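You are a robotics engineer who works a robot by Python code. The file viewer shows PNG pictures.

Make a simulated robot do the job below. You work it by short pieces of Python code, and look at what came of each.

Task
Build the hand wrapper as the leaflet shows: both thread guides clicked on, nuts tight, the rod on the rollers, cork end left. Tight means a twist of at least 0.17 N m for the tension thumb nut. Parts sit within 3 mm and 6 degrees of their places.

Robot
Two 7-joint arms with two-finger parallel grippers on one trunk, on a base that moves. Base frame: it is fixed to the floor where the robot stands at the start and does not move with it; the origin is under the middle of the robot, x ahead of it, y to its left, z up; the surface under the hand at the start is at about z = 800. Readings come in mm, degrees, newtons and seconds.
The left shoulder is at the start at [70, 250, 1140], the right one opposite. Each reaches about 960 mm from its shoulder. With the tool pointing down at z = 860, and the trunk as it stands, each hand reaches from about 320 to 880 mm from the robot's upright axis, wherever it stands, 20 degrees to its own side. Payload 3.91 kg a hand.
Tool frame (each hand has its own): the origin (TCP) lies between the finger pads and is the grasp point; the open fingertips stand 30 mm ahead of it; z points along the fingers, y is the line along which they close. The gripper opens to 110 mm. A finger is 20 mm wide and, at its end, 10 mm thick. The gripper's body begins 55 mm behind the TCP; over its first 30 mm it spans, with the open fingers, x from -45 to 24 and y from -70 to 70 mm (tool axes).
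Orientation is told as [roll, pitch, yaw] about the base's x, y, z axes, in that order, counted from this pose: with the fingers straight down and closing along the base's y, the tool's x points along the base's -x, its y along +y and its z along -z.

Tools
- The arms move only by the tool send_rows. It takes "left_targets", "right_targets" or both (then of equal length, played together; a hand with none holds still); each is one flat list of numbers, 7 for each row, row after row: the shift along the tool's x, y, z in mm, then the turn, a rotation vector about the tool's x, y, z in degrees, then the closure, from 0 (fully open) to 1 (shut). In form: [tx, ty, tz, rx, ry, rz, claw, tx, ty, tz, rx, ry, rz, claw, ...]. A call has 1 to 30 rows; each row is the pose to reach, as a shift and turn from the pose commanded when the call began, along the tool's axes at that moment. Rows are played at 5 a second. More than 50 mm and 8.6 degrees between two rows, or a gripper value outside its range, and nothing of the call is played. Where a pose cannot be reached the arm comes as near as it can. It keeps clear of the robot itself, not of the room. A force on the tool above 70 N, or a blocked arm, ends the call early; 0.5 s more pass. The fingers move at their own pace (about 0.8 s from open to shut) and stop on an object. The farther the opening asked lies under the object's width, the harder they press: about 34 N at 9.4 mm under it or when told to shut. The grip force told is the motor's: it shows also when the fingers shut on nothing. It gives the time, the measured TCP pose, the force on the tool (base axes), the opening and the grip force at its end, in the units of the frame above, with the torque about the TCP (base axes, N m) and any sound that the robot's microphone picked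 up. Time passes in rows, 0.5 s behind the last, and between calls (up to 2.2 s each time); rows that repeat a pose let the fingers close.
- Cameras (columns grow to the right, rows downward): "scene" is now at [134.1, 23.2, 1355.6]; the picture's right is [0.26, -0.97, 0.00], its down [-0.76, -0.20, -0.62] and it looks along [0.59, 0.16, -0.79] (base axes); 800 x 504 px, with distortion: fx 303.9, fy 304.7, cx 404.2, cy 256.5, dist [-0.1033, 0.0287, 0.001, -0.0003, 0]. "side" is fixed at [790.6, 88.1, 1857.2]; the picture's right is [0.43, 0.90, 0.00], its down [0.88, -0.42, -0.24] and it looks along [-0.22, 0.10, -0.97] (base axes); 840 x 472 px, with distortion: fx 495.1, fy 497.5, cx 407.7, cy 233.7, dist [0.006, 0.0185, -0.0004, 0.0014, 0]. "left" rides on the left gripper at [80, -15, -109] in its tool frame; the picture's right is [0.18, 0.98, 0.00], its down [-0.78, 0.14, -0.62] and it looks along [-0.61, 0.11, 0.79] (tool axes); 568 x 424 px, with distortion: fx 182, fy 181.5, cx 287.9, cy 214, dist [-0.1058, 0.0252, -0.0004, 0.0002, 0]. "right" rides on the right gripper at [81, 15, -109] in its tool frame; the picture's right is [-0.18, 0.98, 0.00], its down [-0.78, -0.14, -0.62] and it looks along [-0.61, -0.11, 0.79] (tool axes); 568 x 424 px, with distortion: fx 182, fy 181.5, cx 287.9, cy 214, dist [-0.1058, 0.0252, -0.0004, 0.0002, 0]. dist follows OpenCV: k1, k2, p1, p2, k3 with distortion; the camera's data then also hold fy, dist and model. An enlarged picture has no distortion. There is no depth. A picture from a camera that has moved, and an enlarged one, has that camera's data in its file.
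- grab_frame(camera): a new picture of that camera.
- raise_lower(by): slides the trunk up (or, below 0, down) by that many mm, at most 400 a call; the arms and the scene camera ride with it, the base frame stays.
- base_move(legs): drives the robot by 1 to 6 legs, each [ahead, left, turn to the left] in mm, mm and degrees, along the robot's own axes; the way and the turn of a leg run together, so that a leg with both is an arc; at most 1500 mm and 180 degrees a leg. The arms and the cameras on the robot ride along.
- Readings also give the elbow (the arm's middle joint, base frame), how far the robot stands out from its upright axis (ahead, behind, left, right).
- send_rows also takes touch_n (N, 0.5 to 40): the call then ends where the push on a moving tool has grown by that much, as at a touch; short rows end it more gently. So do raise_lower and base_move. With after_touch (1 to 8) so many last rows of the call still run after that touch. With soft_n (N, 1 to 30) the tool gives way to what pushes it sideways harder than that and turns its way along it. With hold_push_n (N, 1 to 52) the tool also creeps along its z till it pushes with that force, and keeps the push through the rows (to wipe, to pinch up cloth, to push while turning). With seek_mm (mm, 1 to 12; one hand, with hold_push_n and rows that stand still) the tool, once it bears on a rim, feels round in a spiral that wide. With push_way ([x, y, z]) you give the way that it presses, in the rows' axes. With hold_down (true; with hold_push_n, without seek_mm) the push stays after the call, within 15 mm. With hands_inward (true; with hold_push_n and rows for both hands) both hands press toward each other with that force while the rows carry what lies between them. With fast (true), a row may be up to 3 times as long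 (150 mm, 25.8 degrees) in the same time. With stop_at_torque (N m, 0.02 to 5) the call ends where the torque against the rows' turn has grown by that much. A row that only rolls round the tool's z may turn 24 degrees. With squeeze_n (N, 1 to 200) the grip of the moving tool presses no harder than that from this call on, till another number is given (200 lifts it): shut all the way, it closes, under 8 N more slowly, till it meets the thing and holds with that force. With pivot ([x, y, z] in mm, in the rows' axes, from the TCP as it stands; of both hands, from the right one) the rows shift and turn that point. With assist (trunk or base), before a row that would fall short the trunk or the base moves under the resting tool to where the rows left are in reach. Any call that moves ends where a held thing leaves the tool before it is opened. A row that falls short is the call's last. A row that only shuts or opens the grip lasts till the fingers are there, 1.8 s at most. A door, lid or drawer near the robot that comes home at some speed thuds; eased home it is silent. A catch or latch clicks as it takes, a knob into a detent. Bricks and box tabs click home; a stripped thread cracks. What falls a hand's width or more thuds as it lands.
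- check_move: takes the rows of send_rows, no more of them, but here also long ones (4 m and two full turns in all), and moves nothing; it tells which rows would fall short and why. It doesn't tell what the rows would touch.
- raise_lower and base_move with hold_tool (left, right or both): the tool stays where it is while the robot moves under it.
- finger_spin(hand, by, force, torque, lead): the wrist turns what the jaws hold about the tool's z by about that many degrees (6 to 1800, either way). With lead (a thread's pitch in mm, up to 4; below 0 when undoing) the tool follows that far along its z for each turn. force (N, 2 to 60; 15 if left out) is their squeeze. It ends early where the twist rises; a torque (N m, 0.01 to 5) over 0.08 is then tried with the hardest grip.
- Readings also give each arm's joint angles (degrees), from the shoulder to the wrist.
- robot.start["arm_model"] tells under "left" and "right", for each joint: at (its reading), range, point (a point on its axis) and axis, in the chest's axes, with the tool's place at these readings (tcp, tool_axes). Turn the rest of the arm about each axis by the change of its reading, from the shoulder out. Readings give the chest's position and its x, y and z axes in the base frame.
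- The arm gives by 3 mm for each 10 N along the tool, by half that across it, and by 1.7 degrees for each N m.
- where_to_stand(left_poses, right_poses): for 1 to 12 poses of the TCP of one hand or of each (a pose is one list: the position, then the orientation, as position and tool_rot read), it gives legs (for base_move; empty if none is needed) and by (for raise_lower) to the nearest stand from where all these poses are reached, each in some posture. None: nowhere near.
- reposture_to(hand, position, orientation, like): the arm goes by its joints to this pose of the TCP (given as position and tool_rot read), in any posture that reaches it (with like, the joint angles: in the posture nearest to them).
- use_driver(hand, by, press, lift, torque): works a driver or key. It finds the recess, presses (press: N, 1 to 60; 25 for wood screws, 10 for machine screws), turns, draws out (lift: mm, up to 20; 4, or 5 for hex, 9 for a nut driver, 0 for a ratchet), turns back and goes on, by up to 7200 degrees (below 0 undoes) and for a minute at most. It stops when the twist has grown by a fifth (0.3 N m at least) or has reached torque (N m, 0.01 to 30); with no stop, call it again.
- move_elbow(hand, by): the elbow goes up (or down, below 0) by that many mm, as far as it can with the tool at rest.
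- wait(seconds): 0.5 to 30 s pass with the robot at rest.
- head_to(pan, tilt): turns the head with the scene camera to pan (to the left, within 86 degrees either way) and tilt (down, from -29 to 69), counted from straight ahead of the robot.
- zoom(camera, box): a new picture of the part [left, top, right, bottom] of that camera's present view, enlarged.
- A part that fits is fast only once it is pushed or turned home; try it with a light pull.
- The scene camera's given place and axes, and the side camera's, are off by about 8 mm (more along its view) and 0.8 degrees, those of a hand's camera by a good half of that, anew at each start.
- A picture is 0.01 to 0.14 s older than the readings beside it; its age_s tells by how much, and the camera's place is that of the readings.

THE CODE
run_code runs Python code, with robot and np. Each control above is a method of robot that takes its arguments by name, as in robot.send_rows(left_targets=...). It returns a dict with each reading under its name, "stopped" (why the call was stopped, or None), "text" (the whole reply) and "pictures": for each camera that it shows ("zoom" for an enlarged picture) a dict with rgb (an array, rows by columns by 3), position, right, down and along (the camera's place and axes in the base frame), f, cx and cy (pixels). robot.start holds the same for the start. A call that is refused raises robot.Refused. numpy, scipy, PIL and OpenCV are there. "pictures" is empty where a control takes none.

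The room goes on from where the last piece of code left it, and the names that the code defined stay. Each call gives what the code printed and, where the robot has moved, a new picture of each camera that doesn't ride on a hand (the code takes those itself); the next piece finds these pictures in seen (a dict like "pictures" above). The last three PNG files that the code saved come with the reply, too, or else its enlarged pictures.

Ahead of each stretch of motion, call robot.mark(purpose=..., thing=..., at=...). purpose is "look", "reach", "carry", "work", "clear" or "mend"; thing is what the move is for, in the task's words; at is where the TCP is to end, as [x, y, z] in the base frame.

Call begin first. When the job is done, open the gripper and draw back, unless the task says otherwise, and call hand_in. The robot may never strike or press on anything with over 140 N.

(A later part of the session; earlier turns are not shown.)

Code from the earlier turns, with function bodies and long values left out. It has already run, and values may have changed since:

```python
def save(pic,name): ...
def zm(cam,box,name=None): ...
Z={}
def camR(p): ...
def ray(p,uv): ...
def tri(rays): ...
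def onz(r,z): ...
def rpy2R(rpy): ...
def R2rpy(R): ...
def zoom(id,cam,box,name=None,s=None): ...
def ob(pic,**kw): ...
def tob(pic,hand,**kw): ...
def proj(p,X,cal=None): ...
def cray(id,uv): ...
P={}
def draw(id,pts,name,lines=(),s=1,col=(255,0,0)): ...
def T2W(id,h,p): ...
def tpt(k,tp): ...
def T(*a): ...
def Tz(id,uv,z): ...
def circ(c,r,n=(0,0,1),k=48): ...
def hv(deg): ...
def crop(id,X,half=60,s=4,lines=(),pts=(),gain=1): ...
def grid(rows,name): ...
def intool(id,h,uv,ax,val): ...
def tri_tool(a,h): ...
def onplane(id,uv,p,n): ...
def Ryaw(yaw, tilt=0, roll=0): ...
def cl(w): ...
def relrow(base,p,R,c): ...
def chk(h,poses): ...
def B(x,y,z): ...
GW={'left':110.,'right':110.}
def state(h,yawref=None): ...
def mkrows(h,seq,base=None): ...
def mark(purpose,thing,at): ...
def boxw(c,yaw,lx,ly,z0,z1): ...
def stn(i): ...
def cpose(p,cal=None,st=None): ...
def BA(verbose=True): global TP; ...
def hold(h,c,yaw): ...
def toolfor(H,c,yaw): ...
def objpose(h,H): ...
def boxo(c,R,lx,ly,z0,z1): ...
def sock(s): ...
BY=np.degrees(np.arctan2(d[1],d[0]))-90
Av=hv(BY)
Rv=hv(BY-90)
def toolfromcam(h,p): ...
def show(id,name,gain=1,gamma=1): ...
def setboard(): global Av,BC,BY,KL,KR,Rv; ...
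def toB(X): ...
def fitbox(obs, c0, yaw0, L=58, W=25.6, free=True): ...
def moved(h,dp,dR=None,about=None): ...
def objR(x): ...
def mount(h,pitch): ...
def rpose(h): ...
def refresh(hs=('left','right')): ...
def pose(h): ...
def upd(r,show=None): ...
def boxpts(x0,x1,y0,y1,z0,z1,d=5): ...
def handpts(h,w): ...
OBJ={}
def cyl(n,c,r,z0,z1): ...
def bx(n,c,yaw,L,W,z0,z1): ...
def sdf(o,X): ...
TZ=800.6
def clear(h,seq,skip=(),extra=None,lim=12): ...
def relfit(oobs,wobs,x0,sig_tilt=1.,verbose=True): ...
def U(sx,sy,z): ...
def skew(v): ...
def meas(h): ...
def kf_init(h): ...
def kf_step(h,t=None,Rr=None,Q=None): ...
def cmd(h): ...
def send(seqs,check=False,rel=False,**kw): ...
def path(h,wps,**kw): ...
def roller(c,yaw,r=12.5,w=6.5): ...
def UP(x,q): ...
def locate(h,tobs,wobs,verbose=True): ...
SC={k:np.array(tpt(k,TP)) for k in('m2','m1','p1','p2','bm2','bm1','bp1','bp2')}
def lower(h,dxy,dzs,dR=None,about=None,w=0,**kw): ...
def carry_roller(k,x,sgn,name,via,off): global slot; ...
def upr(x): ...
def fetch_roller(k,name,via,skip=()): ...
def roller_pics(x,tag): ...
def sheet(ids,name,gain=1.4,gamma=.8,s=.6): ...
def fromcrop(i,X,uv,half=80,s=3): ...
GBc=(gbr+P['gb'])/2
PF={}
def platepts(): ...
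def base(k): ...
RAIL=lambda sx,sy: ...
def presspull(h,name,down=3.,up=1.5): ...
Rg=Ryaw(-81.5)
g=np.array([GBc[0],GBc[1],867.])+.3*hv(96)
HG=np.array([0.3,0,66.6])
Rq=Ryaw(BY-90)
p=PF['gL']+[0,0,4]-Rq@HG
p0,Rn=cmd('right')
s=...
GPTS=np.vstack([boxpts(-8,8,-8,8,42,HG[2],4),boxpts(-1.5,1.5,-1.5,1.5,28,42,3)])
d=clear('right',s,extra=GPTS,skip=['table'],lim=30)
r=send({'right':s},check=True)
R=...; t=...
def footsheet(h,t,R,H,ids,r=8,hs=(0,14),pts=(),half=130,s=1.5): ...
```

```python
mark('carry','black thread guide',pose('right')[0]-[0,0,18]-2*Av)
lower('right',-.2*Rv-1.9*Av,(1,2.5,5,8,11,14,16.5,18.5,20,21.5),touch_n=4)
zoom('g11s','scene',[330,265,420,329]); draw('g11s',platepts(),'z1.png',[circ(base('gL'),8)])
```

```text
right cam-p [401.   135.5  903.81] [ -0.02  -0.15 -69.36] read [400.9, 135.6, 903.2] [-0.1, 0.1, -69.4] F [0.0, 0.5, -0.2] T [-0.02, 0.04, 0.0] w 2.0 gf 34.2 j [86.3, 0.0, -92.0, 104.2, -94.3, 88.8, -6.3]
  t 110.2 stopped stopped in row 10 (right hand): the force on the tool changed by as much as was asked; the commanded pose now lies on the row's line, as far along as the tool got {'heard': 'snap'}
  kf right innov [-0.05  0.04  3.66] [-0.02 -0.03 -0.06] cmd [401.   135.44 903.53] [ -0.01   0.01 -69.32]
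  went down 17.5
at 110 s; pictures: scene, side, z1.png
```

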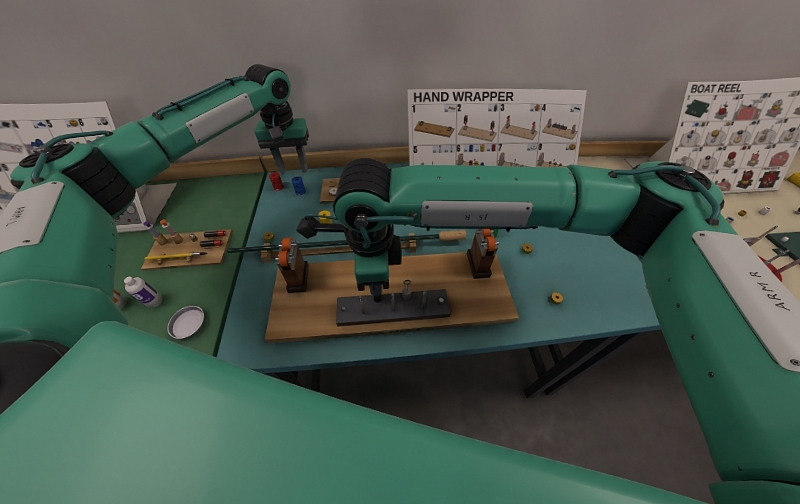

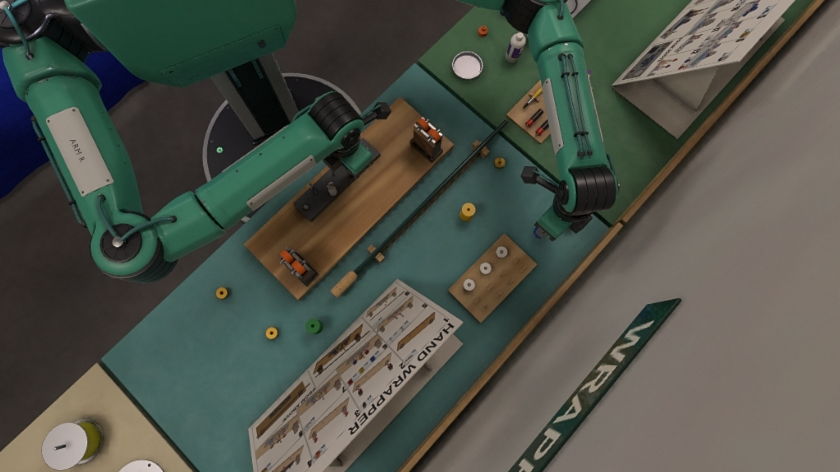

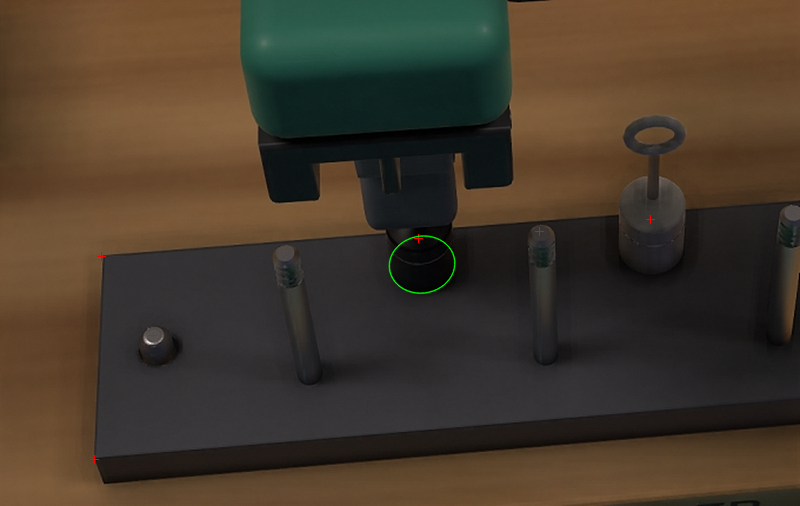

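```python
r=presspull('right','black thread guide',2.5,1.3)
zoom('g12s','scene',[330,265,420,329]); draw('g12s',platepts(),'z1.png',[circ(base('gL'),8)])
zoom('sp1','left',[225,140,365,250]); draw('sp1',[P['blue'],P['red']],'z2.png',[circ(P['blue'],15),circ([*P['blue'][:2],TZ],15)])
zoom('sp2','scene',[308,205,345,240]); show('sp2','z3.png',1.6,.75)
```

```text
right cam-p [401.52 135.7  904.11] [  0.    -0.15 -69.38] read [401.4, 135.8, 903.6] [-0.1, 0.1, -69.4] F [-0.2, 0.0, -2.8] T [0.04, 0.01, -0.02] w 2.0 gf 34.1 j [86.4, -0.1, -92.0, 104.1, -94.3, 88.9, -6.3]
  t 111.8 stopped None {'left_mean force': [0.49, 0.07, 0.03], 'right_mean force': [-0.2, 0.72, -2.16]}
  kf right innov [ 0.49  0.32 -0.13] [-0.12  0.01 -0.03] cmd [401.08 135.49 904.76] [ -0.01   0.   -69.33]
at 112 s; pictures: scene, side, z1.png, z2.png, z3.png
```

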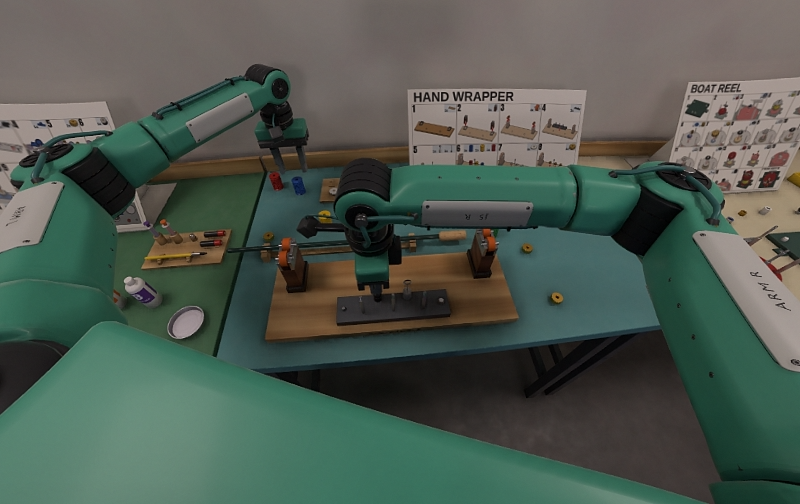

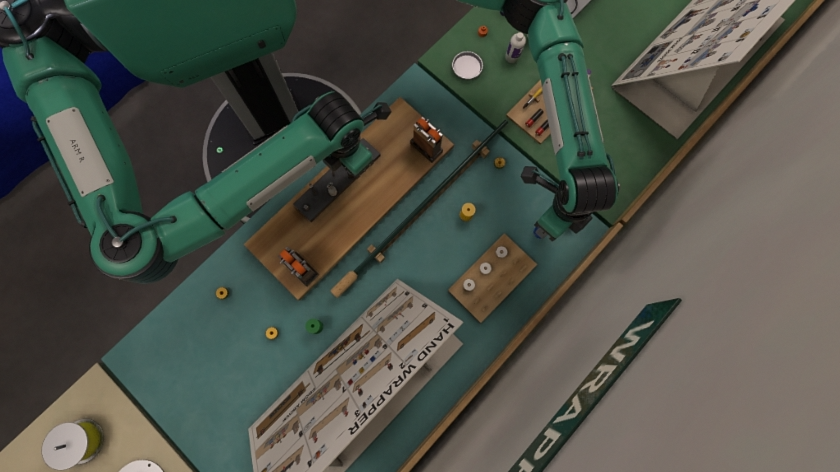

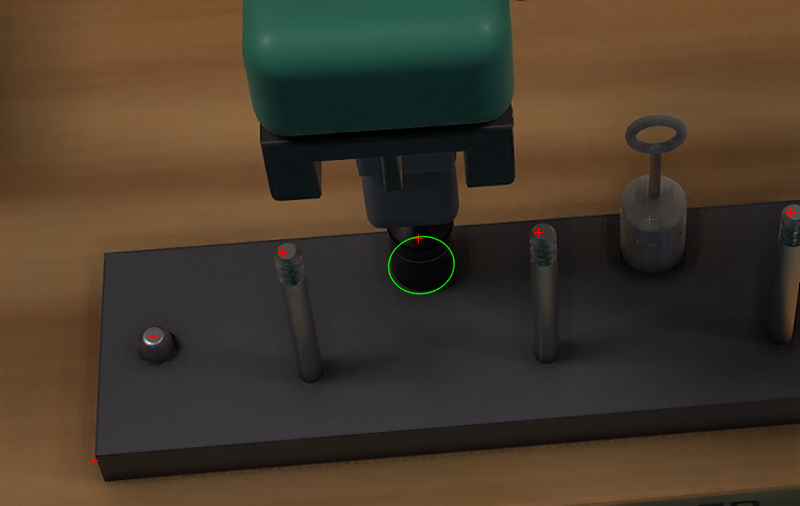

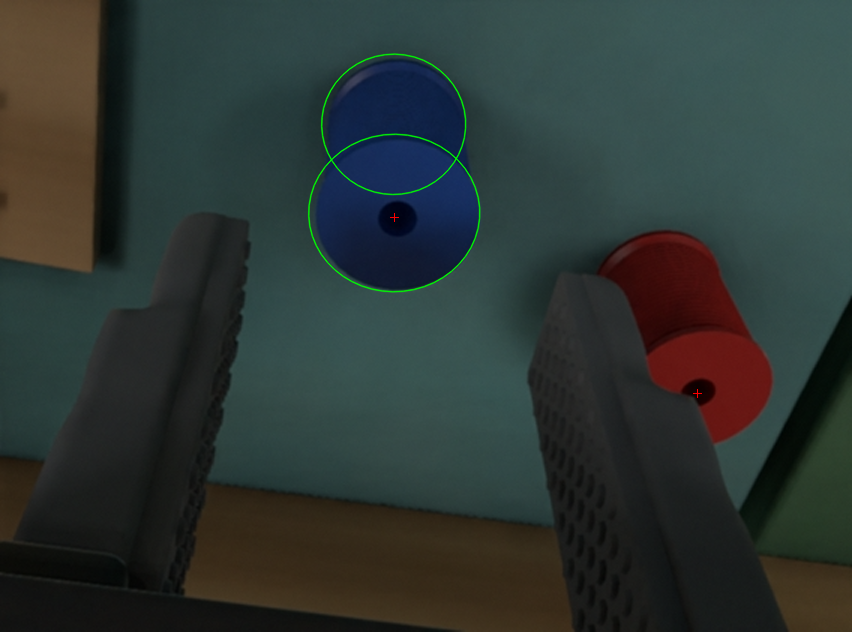

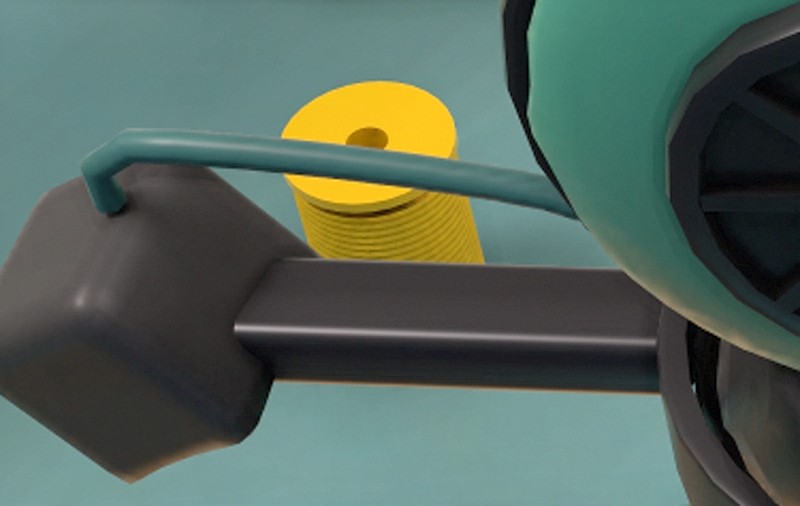

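```python
cyl('gbs',PF['gL'],1.5,838,943); bx('gbr',PF['gL'],BY,2.8,11.6,942,954); cyl('gbf',PF['gL'],8,838,863)
OBJ.pop('gw'); cyl('gwf',PF['gR'],8,838,862); bx('gwr',PF['gR'],BY,3,15,862,897)
p0,R=cmd('right'); p0=p0-[0,0,1.3]; gn=np.array([*P['nut3'][:2],890.]); GW['right']=20
sr=[(p0,R,0),(p0,R,20)]+path('right',[dict(p=p0+[0,0,70],R=R,v=25),dict(p=p0+[0,0,115],r=30),dict(p=gn+[0,0,110],R=Ryaw(BY-90),w=42,r=70),dict(p=gn,v=32)],start=(p0,R))
d=clear('right',sr[1:],lim=30)
SPZ=842.6+30-8.5
g=np.array([*P['blue'][:2],SPZ])-2.5*Av; Rg=Ryaw(BY)
sl=path('left',[dict(p=g+[0,0,15],R=Rg,v=14),dict(p=g,w=42,v=10)])
sl=[(*cmd('left'),46.)]*(len(sr)-len(sl))+sl+[(g,Rg,0)]
d2=clear('left',sl[:-1],lim=30)
if d>-1 and d2>2:
    mark('reach','blue spool',g); send({'left':sl,'right':sr})
    zoom('sp3','left',[225,140,365,250]); draw('sp3',[P['blue'],P['red']],'z1.png',[circ(P['blue'],14.5),circ([*P['blue'][:2],TZ],14.5)])
    zoom('ps3','scene',[325,255,460,335]); draw('ps3',platepts(),'z2.png',[circ([*PF['gL'][:2],838.2+109.8],4.6,Av)])
    zoom('pd3','side',[285,125,390,225]); draw('pd3',platepts(),'z3.png',[circ([*PF['gL'][:2],838.2+109.8],4.6,Av)])
```

```text
19 rows; near: {'st0': (15.7, 2), 'st1': (15.6, 2), 'gbs': (6.9, 0), 'gbr': (4.5, 0), 'gbf': (10.5, 0)}
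20 rows; near: {'red': (24.7, 17), 'blue': (6.0, 19)}
left cam-p [682.97 455.58 863.31] [-0.07  0.2  20.75] read [682.9, 455.8, 863.2] [-0.1, 0.3, 20.8] F [-0.8, -0.2, 1.5] T [-0.02, 0.02, -0.01] w 27.5 gf 33.6 j [75.7, 52.5, -77.5, 72.0, 81.6, -88.2, 39.4]
right cam-p [ 515.67 -215.91  889.96] [  0.02   0.1  -69.24] read [516.6, -215.9, 888.8] [-0.1, 0.2, -69.4] F [0.4, 0.3, -0.8] T [0.01, -0.03, 0.01] w 41.3 gf 0.1 j [80.0, 50.0, -85.5, 115.3, -97.2, 89.7, -45.6]
  t 117.0 stopped None {}
  kf left innov [ 0.01  0.1  -1.3 ] [-0.14  0.17  0.09] cmd [683.02 455.63 863.63] [-0.    0.02 20.71]
  kf right innov [ 0.55  0.22 -0.38] [ 0.11  0.14 -0.04] cmd [ 515.62 -216.13  889.82] [ -0.01   0.01 -69.29]
at 117 s; pictures: scene, side, z1.png, z2.png, z3.png
```

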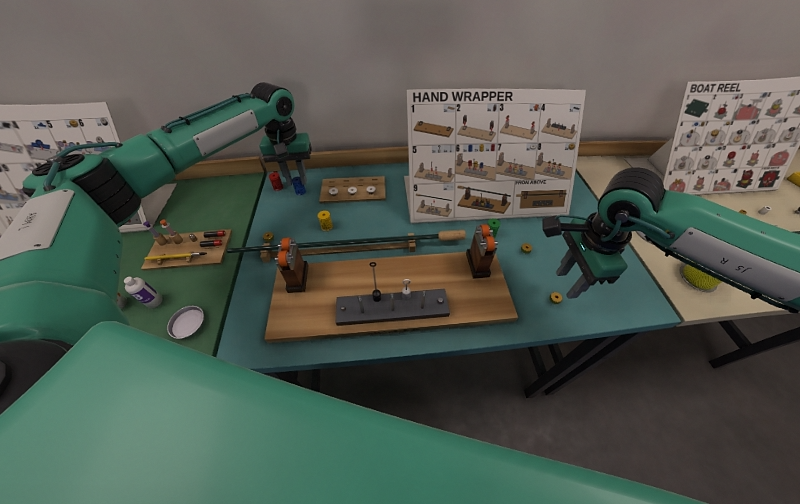

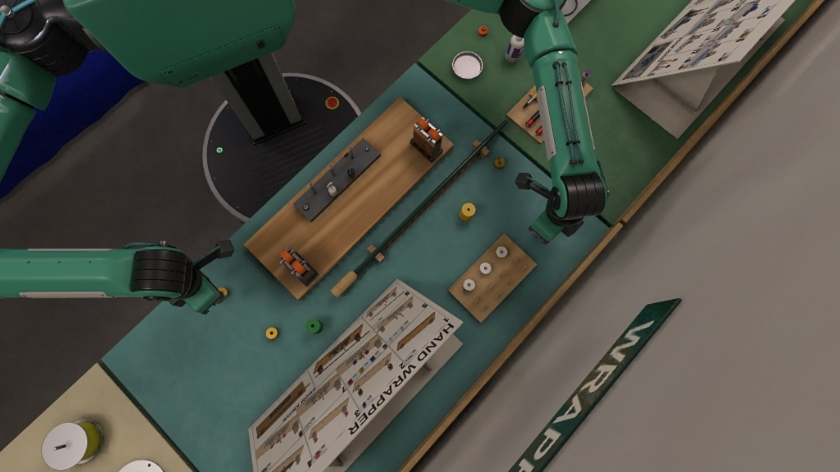

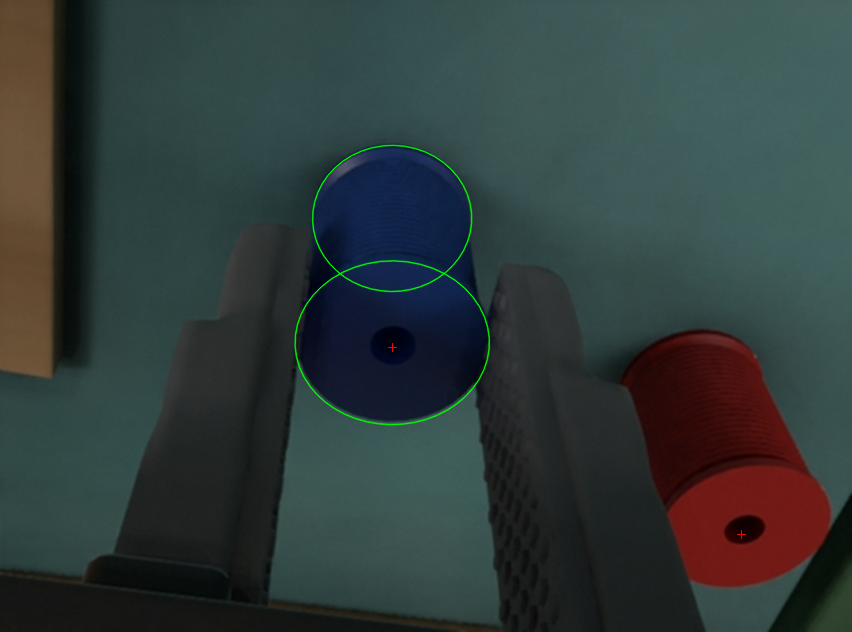

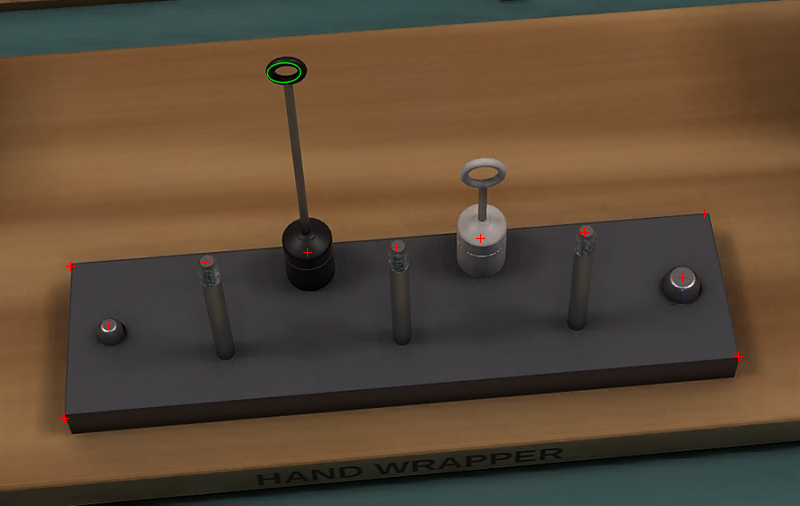

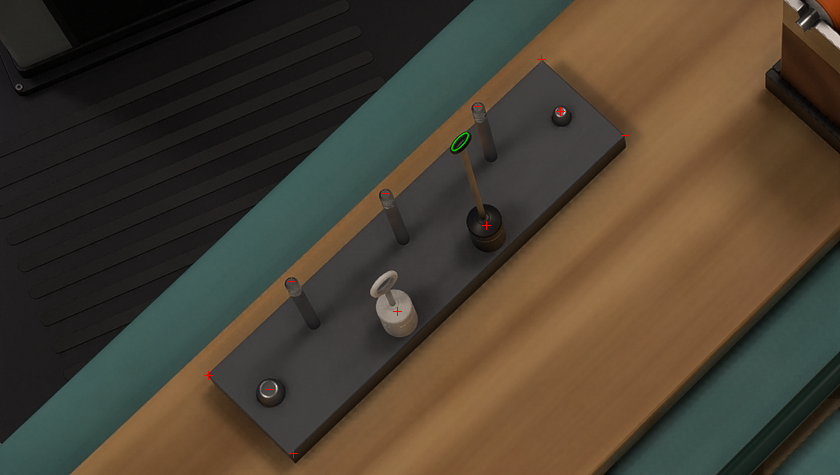

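```python
zoom('ps4','scene',[352,282,434,322]); zoom('pd4','side',[298,142,368,196])
grid([[crop(i,PF[k],30,5,pts=[PF[k]],gain=2) for k in('sL','sM','sR')] for i in('ps4','pd4')],'z3.png')
t,R=pose('left'); a=intool('sp3','left',(393,345),2,t[2]-842.6); print(a)
HSP=np.array([a[0],0,t[2]-TZ]); del OBJ['blue']
def carry_to(h,H,target,yaw,name,extra,zt,via=(),gap=5,skip=('table',),lift=25,dmin=2,rr=70):
    Rq=Ryaw(yaw); p=target+[0,0,gap]-Rq@H; p0,Rn=cmd(h)
    s=path(h,[dict(p=p0+[0,0,lift],R=Rn,v=25),dict(p=[p0[0],p0[1],zt],r=rr)]+[dict(p=v,r=80) for v in via]+[dict(p=[p[0],p[1],max(zt,p[2]+40)],R=Rq,r=30),dict(p=p,v=24)])
    d=clear(h,s,extra=extra,skip=skip,lim=25); r=send({h:s},check=True)
    if d>dmin and 'every row' in r['text']:
        mark('carry',name,p); send({h:s}); t,R=pose(h); print('part at',toB(t+R@H),'target',toB(target)); return True
def cylpts(H,r,hgt): 
    return np.vstack([circ([H[0],H[1],H[2]-z],r,k=24) for z in np.linspace(0,hgt,max(2,int(hgt/4)))]+[circ(H,r/2,k=12)])
if carry_to('left',HSP,PF['sR'],BY,'blue spool',cylpts(HSP,14.5,42),1005):
    t,R=pose('left'); c=t+R@HSP
    zoom('b1','left',[200,60,400,240]); draw('b1',platepts()+[base('sM'),base('sR')],'z1.png',[circ(c,14.5),circ(c+[0,0,42],14.5)])
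    zoom('b1s','scene',[370,255,460,325]); draw('b1s',platepts(),'z2.png',[circ(c,14.5),circ(c+[0,0,42],14.5)])
```

```text
[-2.25  0.17 20.71]
19 rows; near: {'st2': (7.1, 18), 'gwr': (18.5, 18)}
19 rows: every row is in reach
left cam-p [406.32  46.26 962.24] [ 0.    0.18 20.78] read [405.7, 46.0, 961.8] [0.0, 0.3, 20.8] F [-0.5, 0.3, 0.2] T [-0.02, -0.03, -0.03] w 27.5 gf 34.4 j [86.2, 27.0, -82.4, 125.6, 90.6, -96.6, 119.1]
  t 121.7 stopped None {}
  kf left innov [ 1.09 -1.29 -0.04] [-0.05  0.28  0.13] cmd [405.26  47.13 962.03] [ 0.01  0.02 20.73]
part at [ 57.4  -51.2  899.53] target [ 55.9  -51.85 894.3 ]
at 122 s; pictures: scene, side, z3.png, z1.png, z2.png
```

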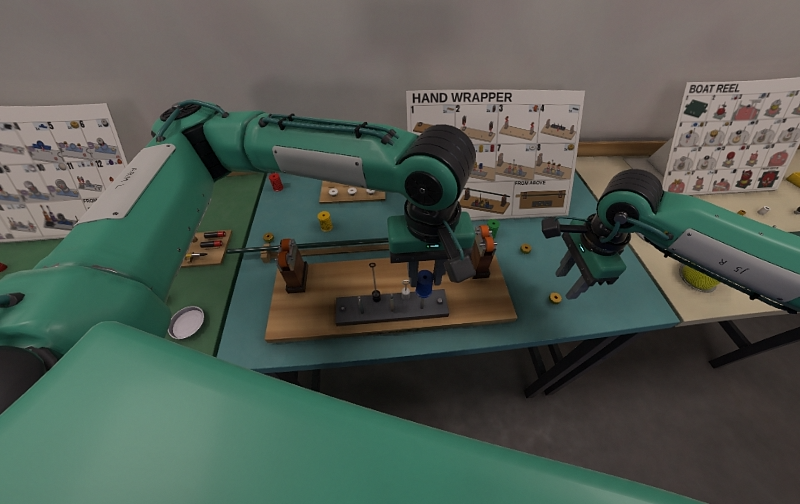

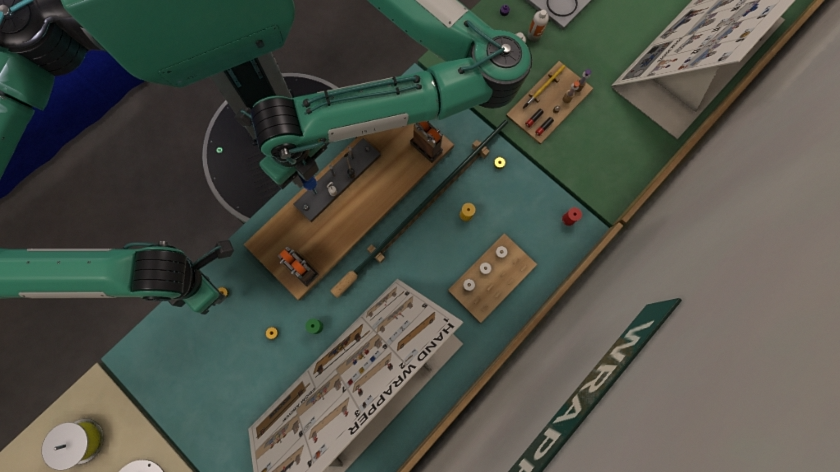

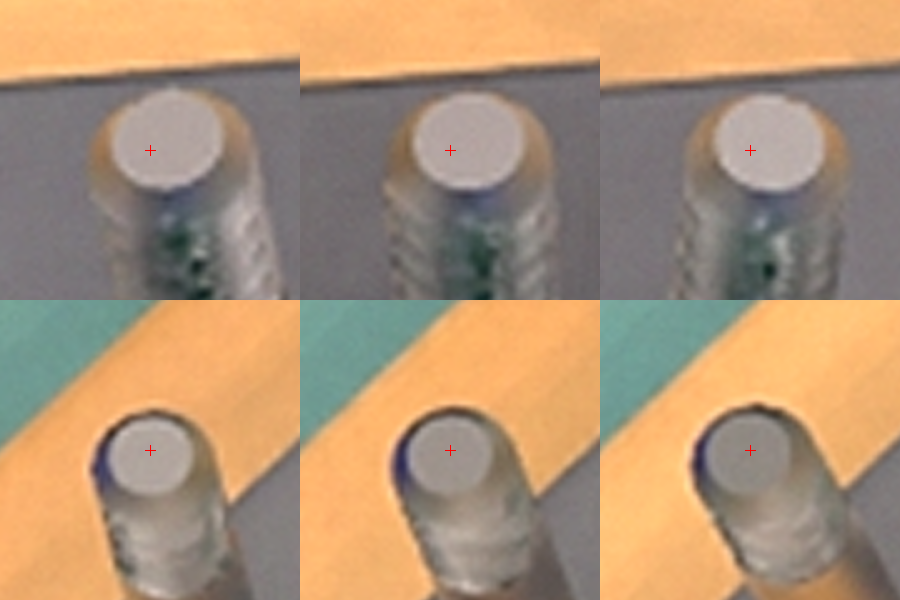

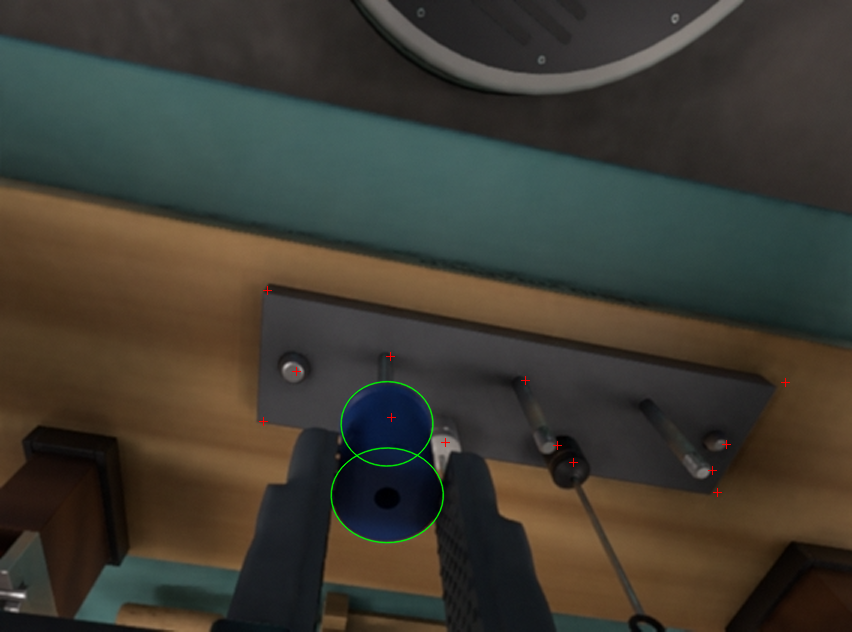

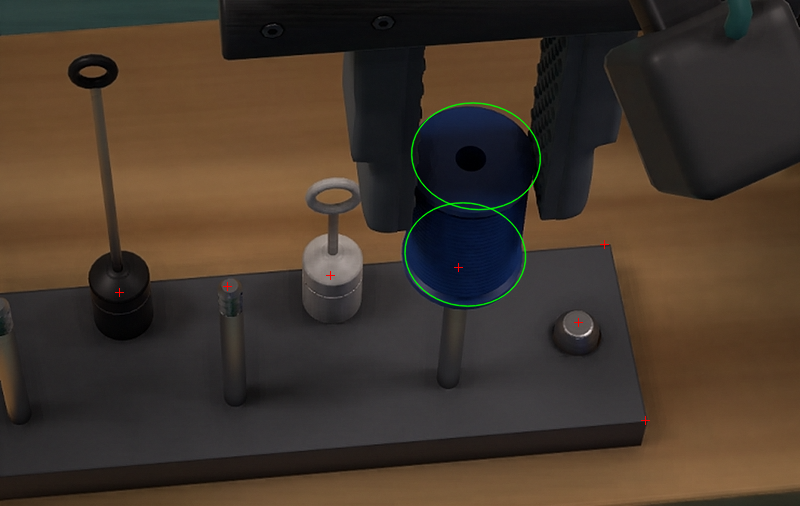

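```python
for k,a,b in(('sL',(167,140),(151,157)),('sM',(167,142),(149,156)),('sR',(169,143),(147,155))):
    x,e=T('ps4',fromcrop('ps4',PF[k],a,30,5),'pd4',fromcrop('pd4',PF[k],b,30,5)); print(k,toB(x),e); PF[k]=x
PF['ringB']=T('ps3',(286,70),'pd3',(461,142))[0]; PF['ringW']=T('ps3',(484,173),'pd3',(384,284))[0]; print(toB(PF['ringB']),toB(PF['ringW']))
for k in('gL','gR'): PF[k]=PF[k]+.4*Rv+.2*Av
t,R=locate('left',[('b1s',SC['p2'],(273,31)),('b1s',SC['p1'],(383,22)),('b1s',HSP-[0,0,42],(471,158))],
 [('b1',PF['pinR'],(292,371)),('b1',PF['sM'],(549,446)),('b1',PF['sL'],(702,471)),('b1',PF['pinL'],(721,443)),('b1',base('sM'),(520,381)),
  ('b1s',PF['sM'],(230,285)),('b1s',PF['pinR'],(578,323)),('b1s',PF['ringB'],(93,71)),('b1s',PF['ringW'],(333,196))])
print('foot',toB(t+R@HSP),'stud',toB(PF['sR']))
zoom('b2','left',[255,145,315,205]); zoom('b2s','scene',[410,272,440,302]); zoom('b2d','side',[296,170,326,196])
def footsheet(h,t,R,H,ids,r=8,hs=(0,14),pts=(),half=200,gain=3):
    tc,Rc=pose(h); out=[]
    for i in ids:
        c,RR=((tc+Rc@H),Rc) if Z[i]['cam']==h else (t+R@H,R)
        out.append(crop(i,c-RR[:,2]*np.mean(hs),half,1,[circ(c-RR[:,2]*z,r) for z in hs],[c-RR[:,2]*hs[-1]]+(list(pts) if Z[i]['cam']!=h else []),gain=gain))
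    grid([out],'z1.png')
footsheet('left',t,R,HSP,['b2','b2s','b2d'],14.5,(1,42),[PF['sR'],base('sR')],half=240)
```

```text
sL [-55.57 -51.53 894.42] [0.2, 0.2]
sM [  0.4  -51.63 894.46] [0.2, 0.2]
sR [ 56.39 -51.72 894.55] [0.2, 0.2]
[-27.76 -24.38 948.18] [ 28.51 -24.54 888.22]
true tool [ 55.95 -54.28 963.15] delta [-1.48  1.    0.91  0.05 -0.03 -0.02] sd [0.34 0.27 0.57] res [-0. -0.  0.  0. -0. -0.  0.  0.  0. -0.  1.  0. -0.  1. -1. -0. -0.  0.  0. -0. -1. -0.  1.  0.]
foot [ 55.91 -52.19 900.44] stud [ 56.39 -51.72 894.55]
at 122 s; pictures: z1.png
```

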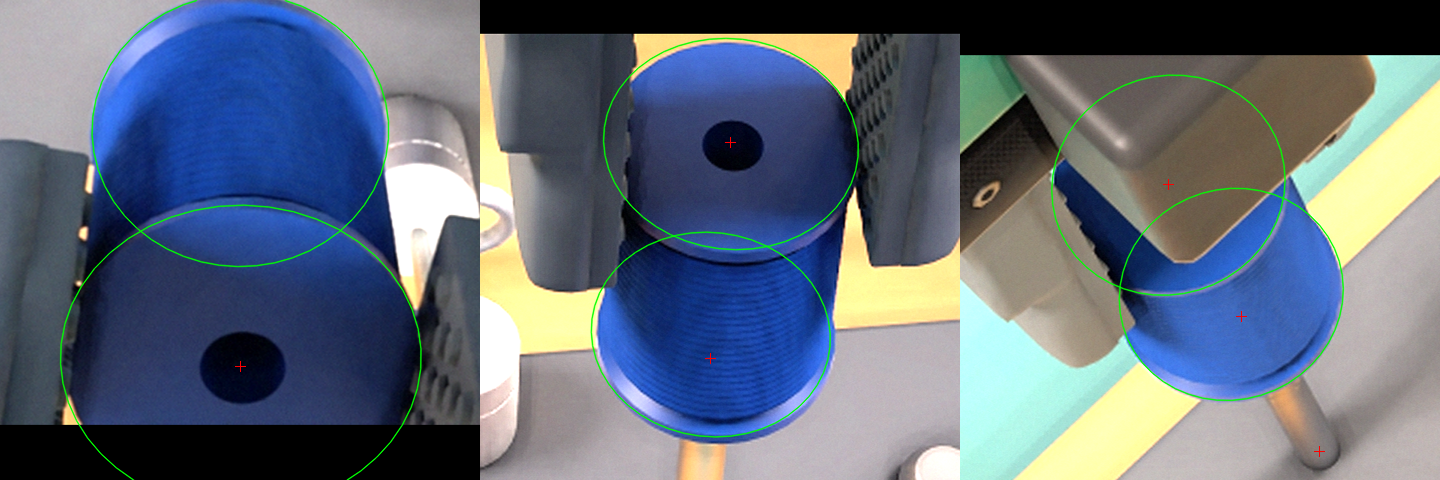

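```python
mark('carry','blue spool',pose('left')[0]-[0,0,62])
lower('left',.15*Rv+.5*Av,(1.5,4,7,10.5,15,20,25,30,35,40,45,50,55,58.5,61,63,64.5),touch_n=4)
zoom('b3s','scene',[370,265,460,335]); draw('b3s',platepts(),'z1.png',[circ(base('sR'),14.5),circ(base('sR')+[0,0,42],14.5)])
```

```text
left cam-p [406.76  48.18 900.94] [-0.1   0.17 20.85] read [404.6, 46.5, 899.9] [-0.2, 0.3, 20.7] F [-1.0, -0.1, -0.4] T [0.01, -0.03, 0.04] w 27.5 gf 34.0 j [81.4, 27.6, -88.1, 125.4, 82.5, -92.6, 118.2]
  t 125.8 stopped stopped in row 17 (left hand): the force on the tool changed by as much as was asked; the commanded pose now lies on the row's line, as far along as the tool got {}
  kf left innov [-0.13  0.12  3.01] [-0.24  0.2  -0.03] cmd [405.92  47.25 900.51] [-0.    0.03 20.73]
  went down 61.3
at 126 s; pictures: scene, side, z1.png
```

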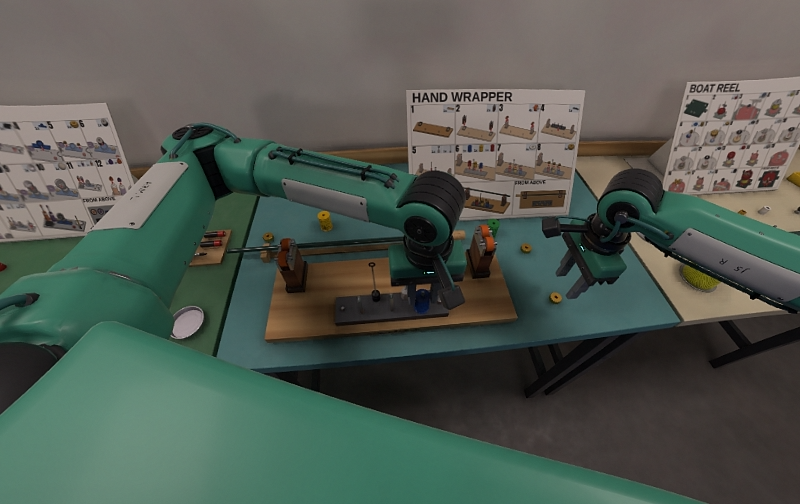

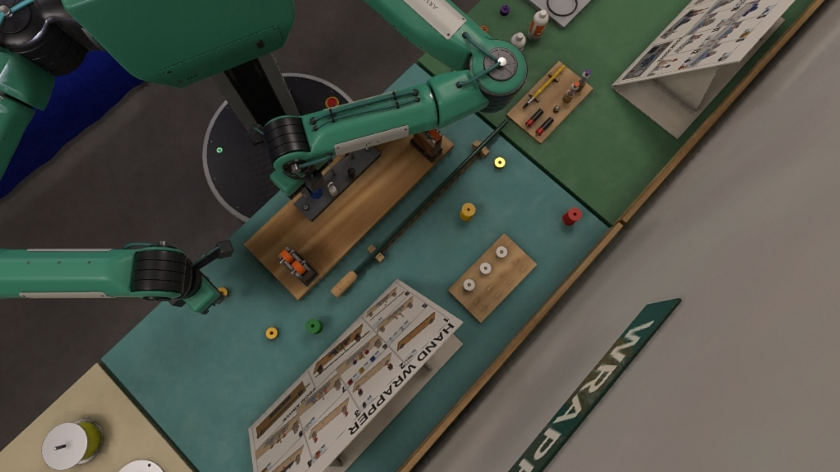

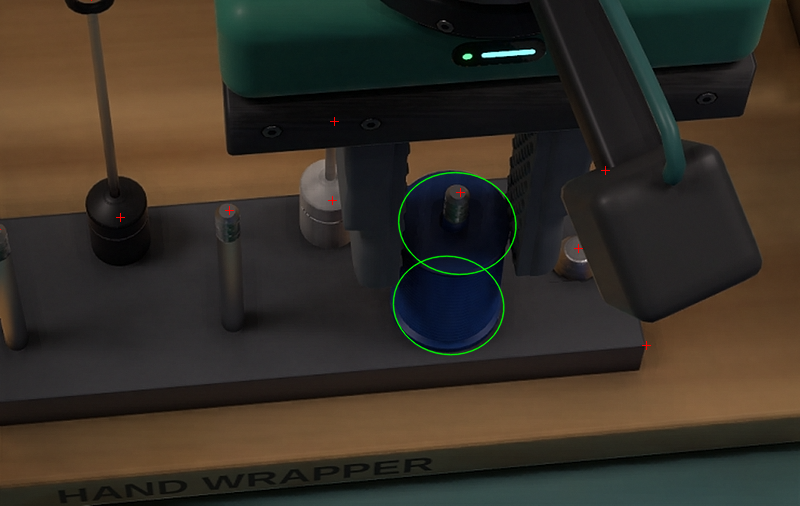

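```python
def release_and_fetch(h,wrel,g,yaw,wopen,name,zt,via=(),rise=35,skip=(),dmin=1.5,close=True,dz0=0,wend=None):
    p0,R=cmd(h); p0=p0+[0,0,dz0]; Rg=Ryaw(yaw); GW[h]=wrel
    s=[(p0,R,wrel)]+path(h,[dict(p=p0+[0,0,rise],R=R,w=wrel,v=22),dict(p=[p0[0],p0[1],zt],r=35)]+[dict(p=v,r=80) for v in via]+[dict(p=[g[0],g[1],max(zt-30,g[2]+70)],R=Rg,w=wopen,r=45),dict(p=g+[0,0,22],v=30),dict(p=g,v=16,w=wend or wopen)],start=(p0,R))
    d=clear(h,s,skip=skip,lim=20)
    if close: s+=[(g,Rg,0)]
    r=send({h:s},check=True)
    if d>dmin and 'every row' in r['text']:
        mark('reach',name,g); send({h:s}); return True
g=np.array([*P['yellow'][:2],SPZ+.5])-2.8*Av
if release_and_fetch('left',38,g,BY,44,'yellow spool',985):
    cyl('blueP',PF['sR'],14.5,838,880.2)
    zoom('sp4','left',[225,140,365,250]); draw('sp4',[P['yellow']],'z1.png',[circ(P['yellow'],14.5),circ([*P['yellow'][:2],TZ],14.5)])
    zoom('ps5','scene',[352,272,434,322]); draw('ps5',platepts(),'z2.png',[circ(base('sR'),14.5),circ(base('sR')+[0,0,42],14.5)])
```

```text
17 rows; near: {'yellow': (7.0, 15), 'st2': (15.7, 0), 'gbr': (14.7, 5), 'gwf': (13.1, 0), 'gwr': (16.3, 0)}
18 rows: every row is in reach
left cam-p [580.7  327.94 863.19] [-0.19 -0.03 20.67] read [580.0, 326.2, 863.5] [-0.2, -0.1, 20.7] F [-0.1, -0.3, 0.2] T [0.04, 0.04, 0.02] w 27.6 gf 34.2 j [77.0, 56.8, -83.9, 101.9, 82.0, -86.5, 65.6]
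  t 131.3 stopped None {}
  kf left innov [ 1.09  0.15 -1.31] [-0.23 -0.2  -0.06] cmd [579.45 326.95 863.9 ] [-0.03 -0.   20.7 ]
at 131 s; pictures: scene, side, z1.png, z2.png
```

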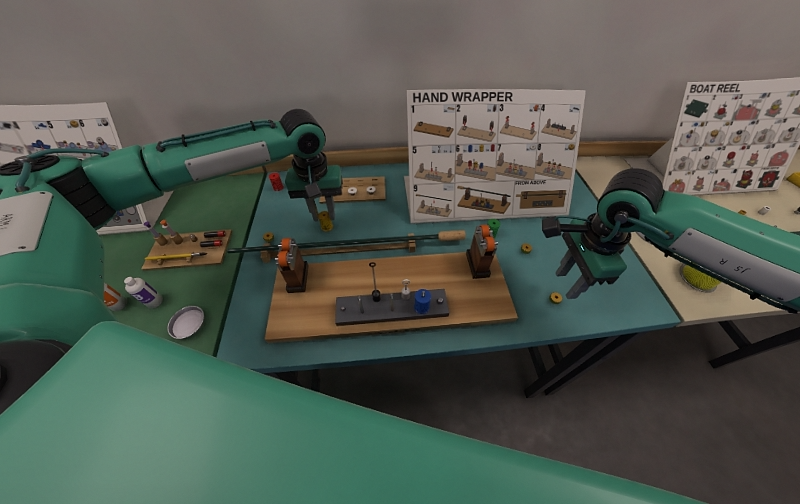

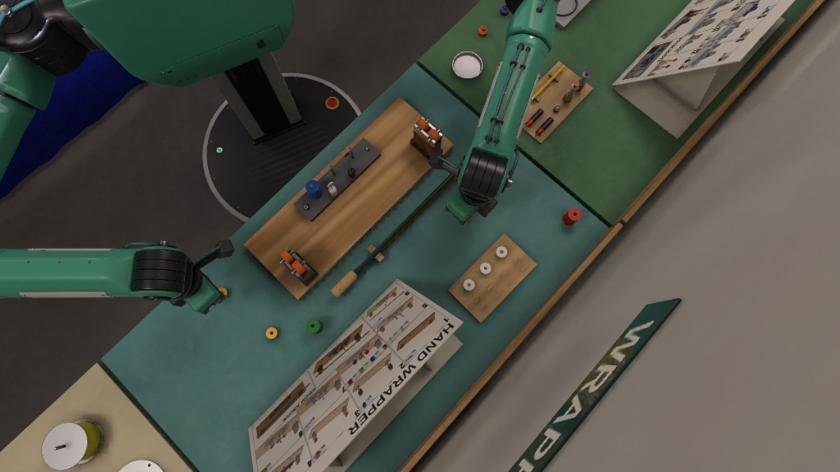

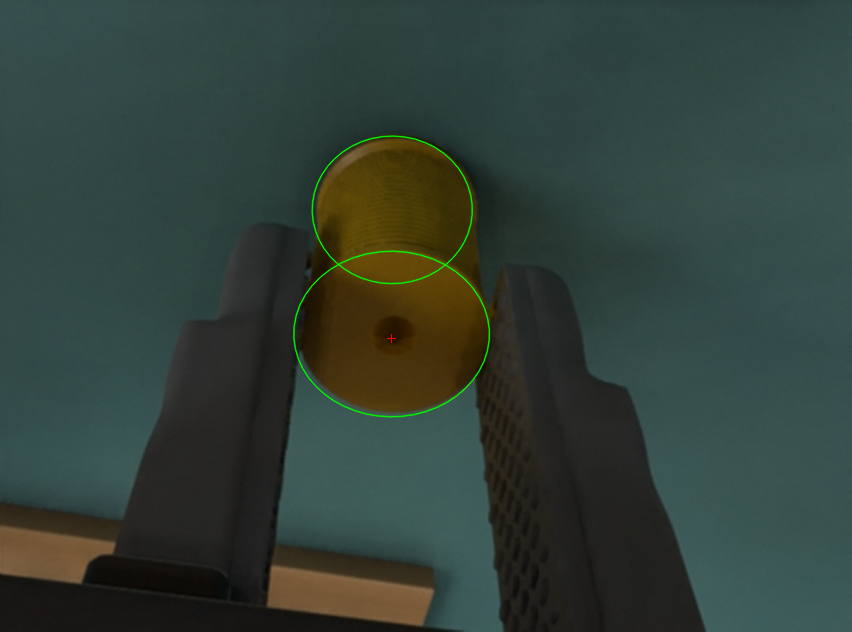

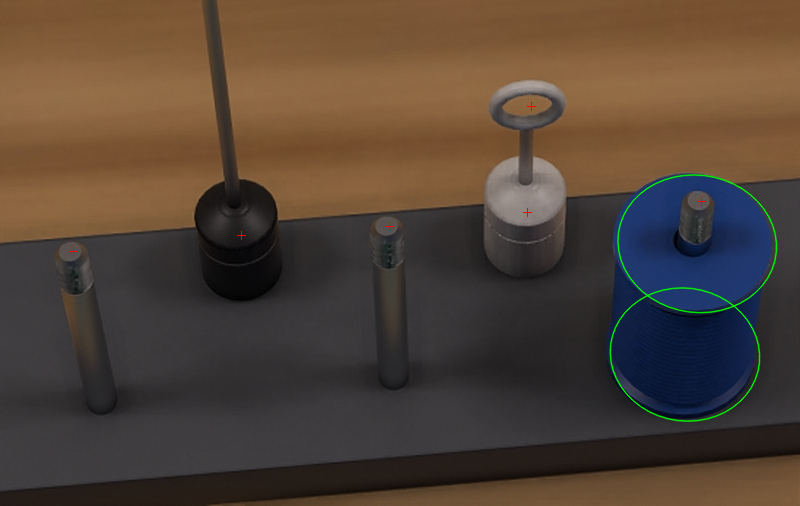

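```python
for k in('sL','sM','sR','gL','gR','ringB','ringW'): PF[k]=PF[k]-.5*Rv
t,R=pose('left'); a=intool('sp4','left',(394,335),2,t[2]-842.6); print(a)
HSP=np.array([a[0],0,t[2]-TZ]); del OBJ['yellow']
def spool_pics(tag,k):
    t,R=pose('left'); c=t+R@HSP
    zoom(tag,'left',[200,110,400,250]); draw(tag,platepts()+[base('sM'),base('sL'),base('sR')],'z1.png',[circ(c,14.5),circ(c+[0,0,42],14.5)])
    u=proj(Z['ps5'],PF[k]); x={'sM':395,'sL':362}[k]
    zoom(tag+'s','scene',[x-48,252,x+48,322]); draw(tag+'s',platepts(),'z2.png',[circ(c,14.5),circ(c+[0,0,42],14.5)])
if carry_to('left',HSP,PF['sM'],BY,'yellow spool',cylpts(HSP,14.5,42),1030,dmin=4):
    spool_pics('y1','sM')
```

```text
[-0.41 -0.02 20.59]
16 rows; near: {'st1': (7.1, 15), 'gbs': (18.7, 11), 'gbr': (7.2, 11), 'gwr': (18.2, 15)}
16 rows: every row is in reach
left cam-p [386.25 101.34 963.36] [-0.13 -0.07 20.65] read [386.7, 101.3, 962.3] [-0.2, -0.1, 20.7] F [0.3, -0.2, -0.5] T [0.01, 0.01, 0.01] w 27.6 gf 34.0 j [87.0, 36.2, -83.1, 132.9, 91.4, -95.3, 117.4]
  t 134.9 stopped None {}
  kf left innov [-0.68  0.87  0.93] [-0.14 -0.15 -0.04] cmd [386.99 100.63 962.37] [-0.02 -0.   20.69]
part at [ -1.06 -52.06 900.77] target [ -0.1  -51.63 894.46]
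at 135 s; pictures: scene, side, z1.png, z2.png
```

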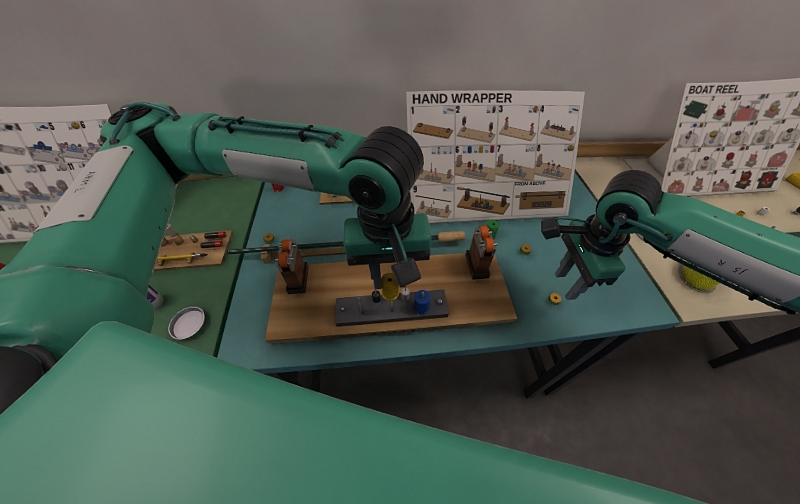

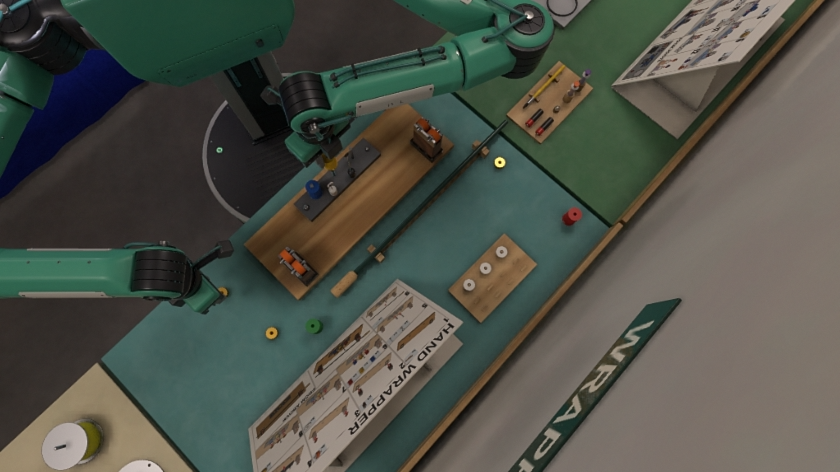

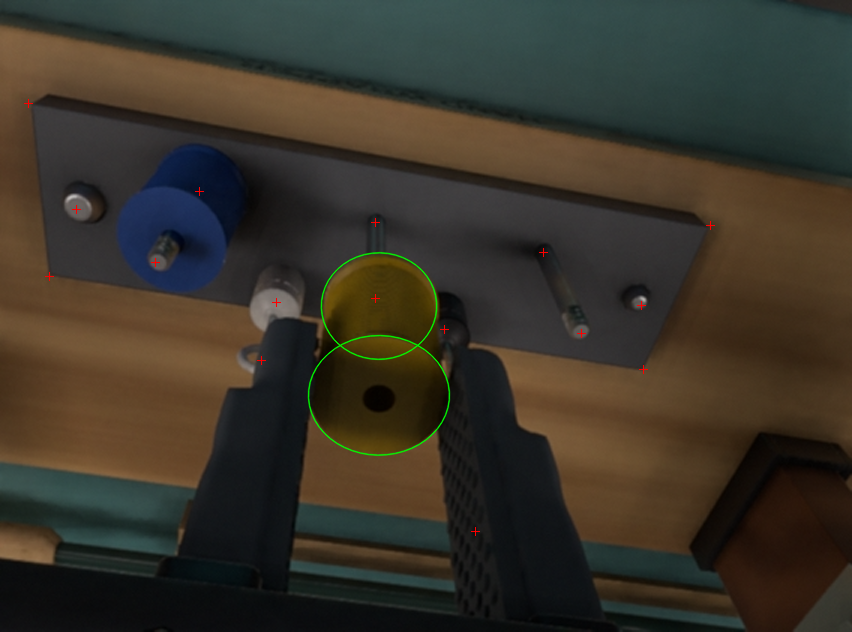

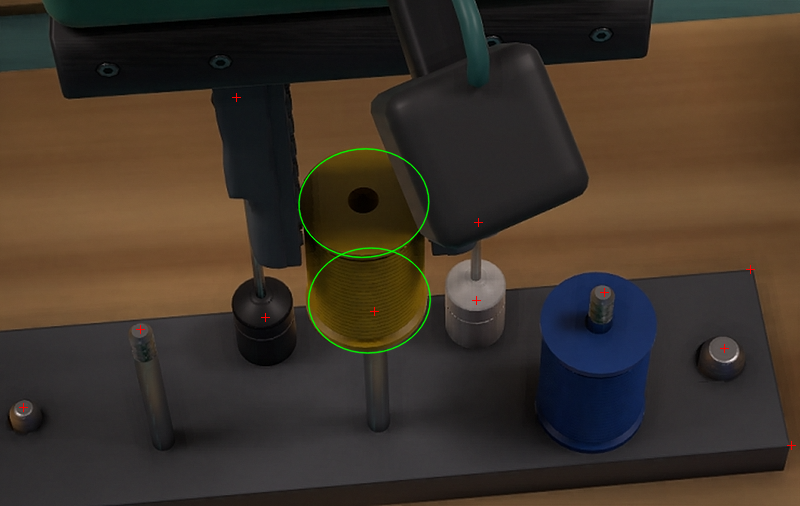

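```python
t,R=locate('left',[('y1s',SC['p2'],(107,70)),('y1s',SC['p1'],(220,62)),('y1s',SC['m2'],(601,35)),('y1s',HSP-[0,0,42],(363,200))],
 [('y1',PF['pinR'],(80,207)),('y1',PF['sR'],(158,262)),('y1',PF['sL'],(581,331)),('y1',PF['pinL'],(641,300)),('y1',base('sM'),(376,221)),
  ('y1s',PF['sL'],(140,330)),('y1s',PF['sR'],(602,292)),('y1s',PF['pinR'],(724,348)),('y1s',PF['pinL'],(23,408))])
print('foot',toB(t+R@HSP),'stud',toB(PF['sM']))
zoom('y2','left',[255,145,315,205]); zoom('y2s','scene',[376,275,406,305]); zoom('y2d','side',[315,150,345,176])
footsheet('left',t,R,HSP,['y2','y2s','y2d'],14.5,(1,42),[PF['sM'],base('sM')],half=240,gain=2.2)
```

```text
true tool [ -0.95 -52.76 964.81] delta [-0.1  -0.31  1.45 -0.01 -0.11 -0.13] sd [0.3  0.2  0.49] res [ 1.  0.  0.  0. -0. -0.  0. -0. -1.  1. -0. -1.  0. -0. -0.  2.  0. -0. -0. -0.  1.  0. -1.  0. -0. -0.]
foot [ -0.76 -52.16 902.22] stud [ -0.1  -51.63 894.46]
at 135 s; pictures: z1.png
```

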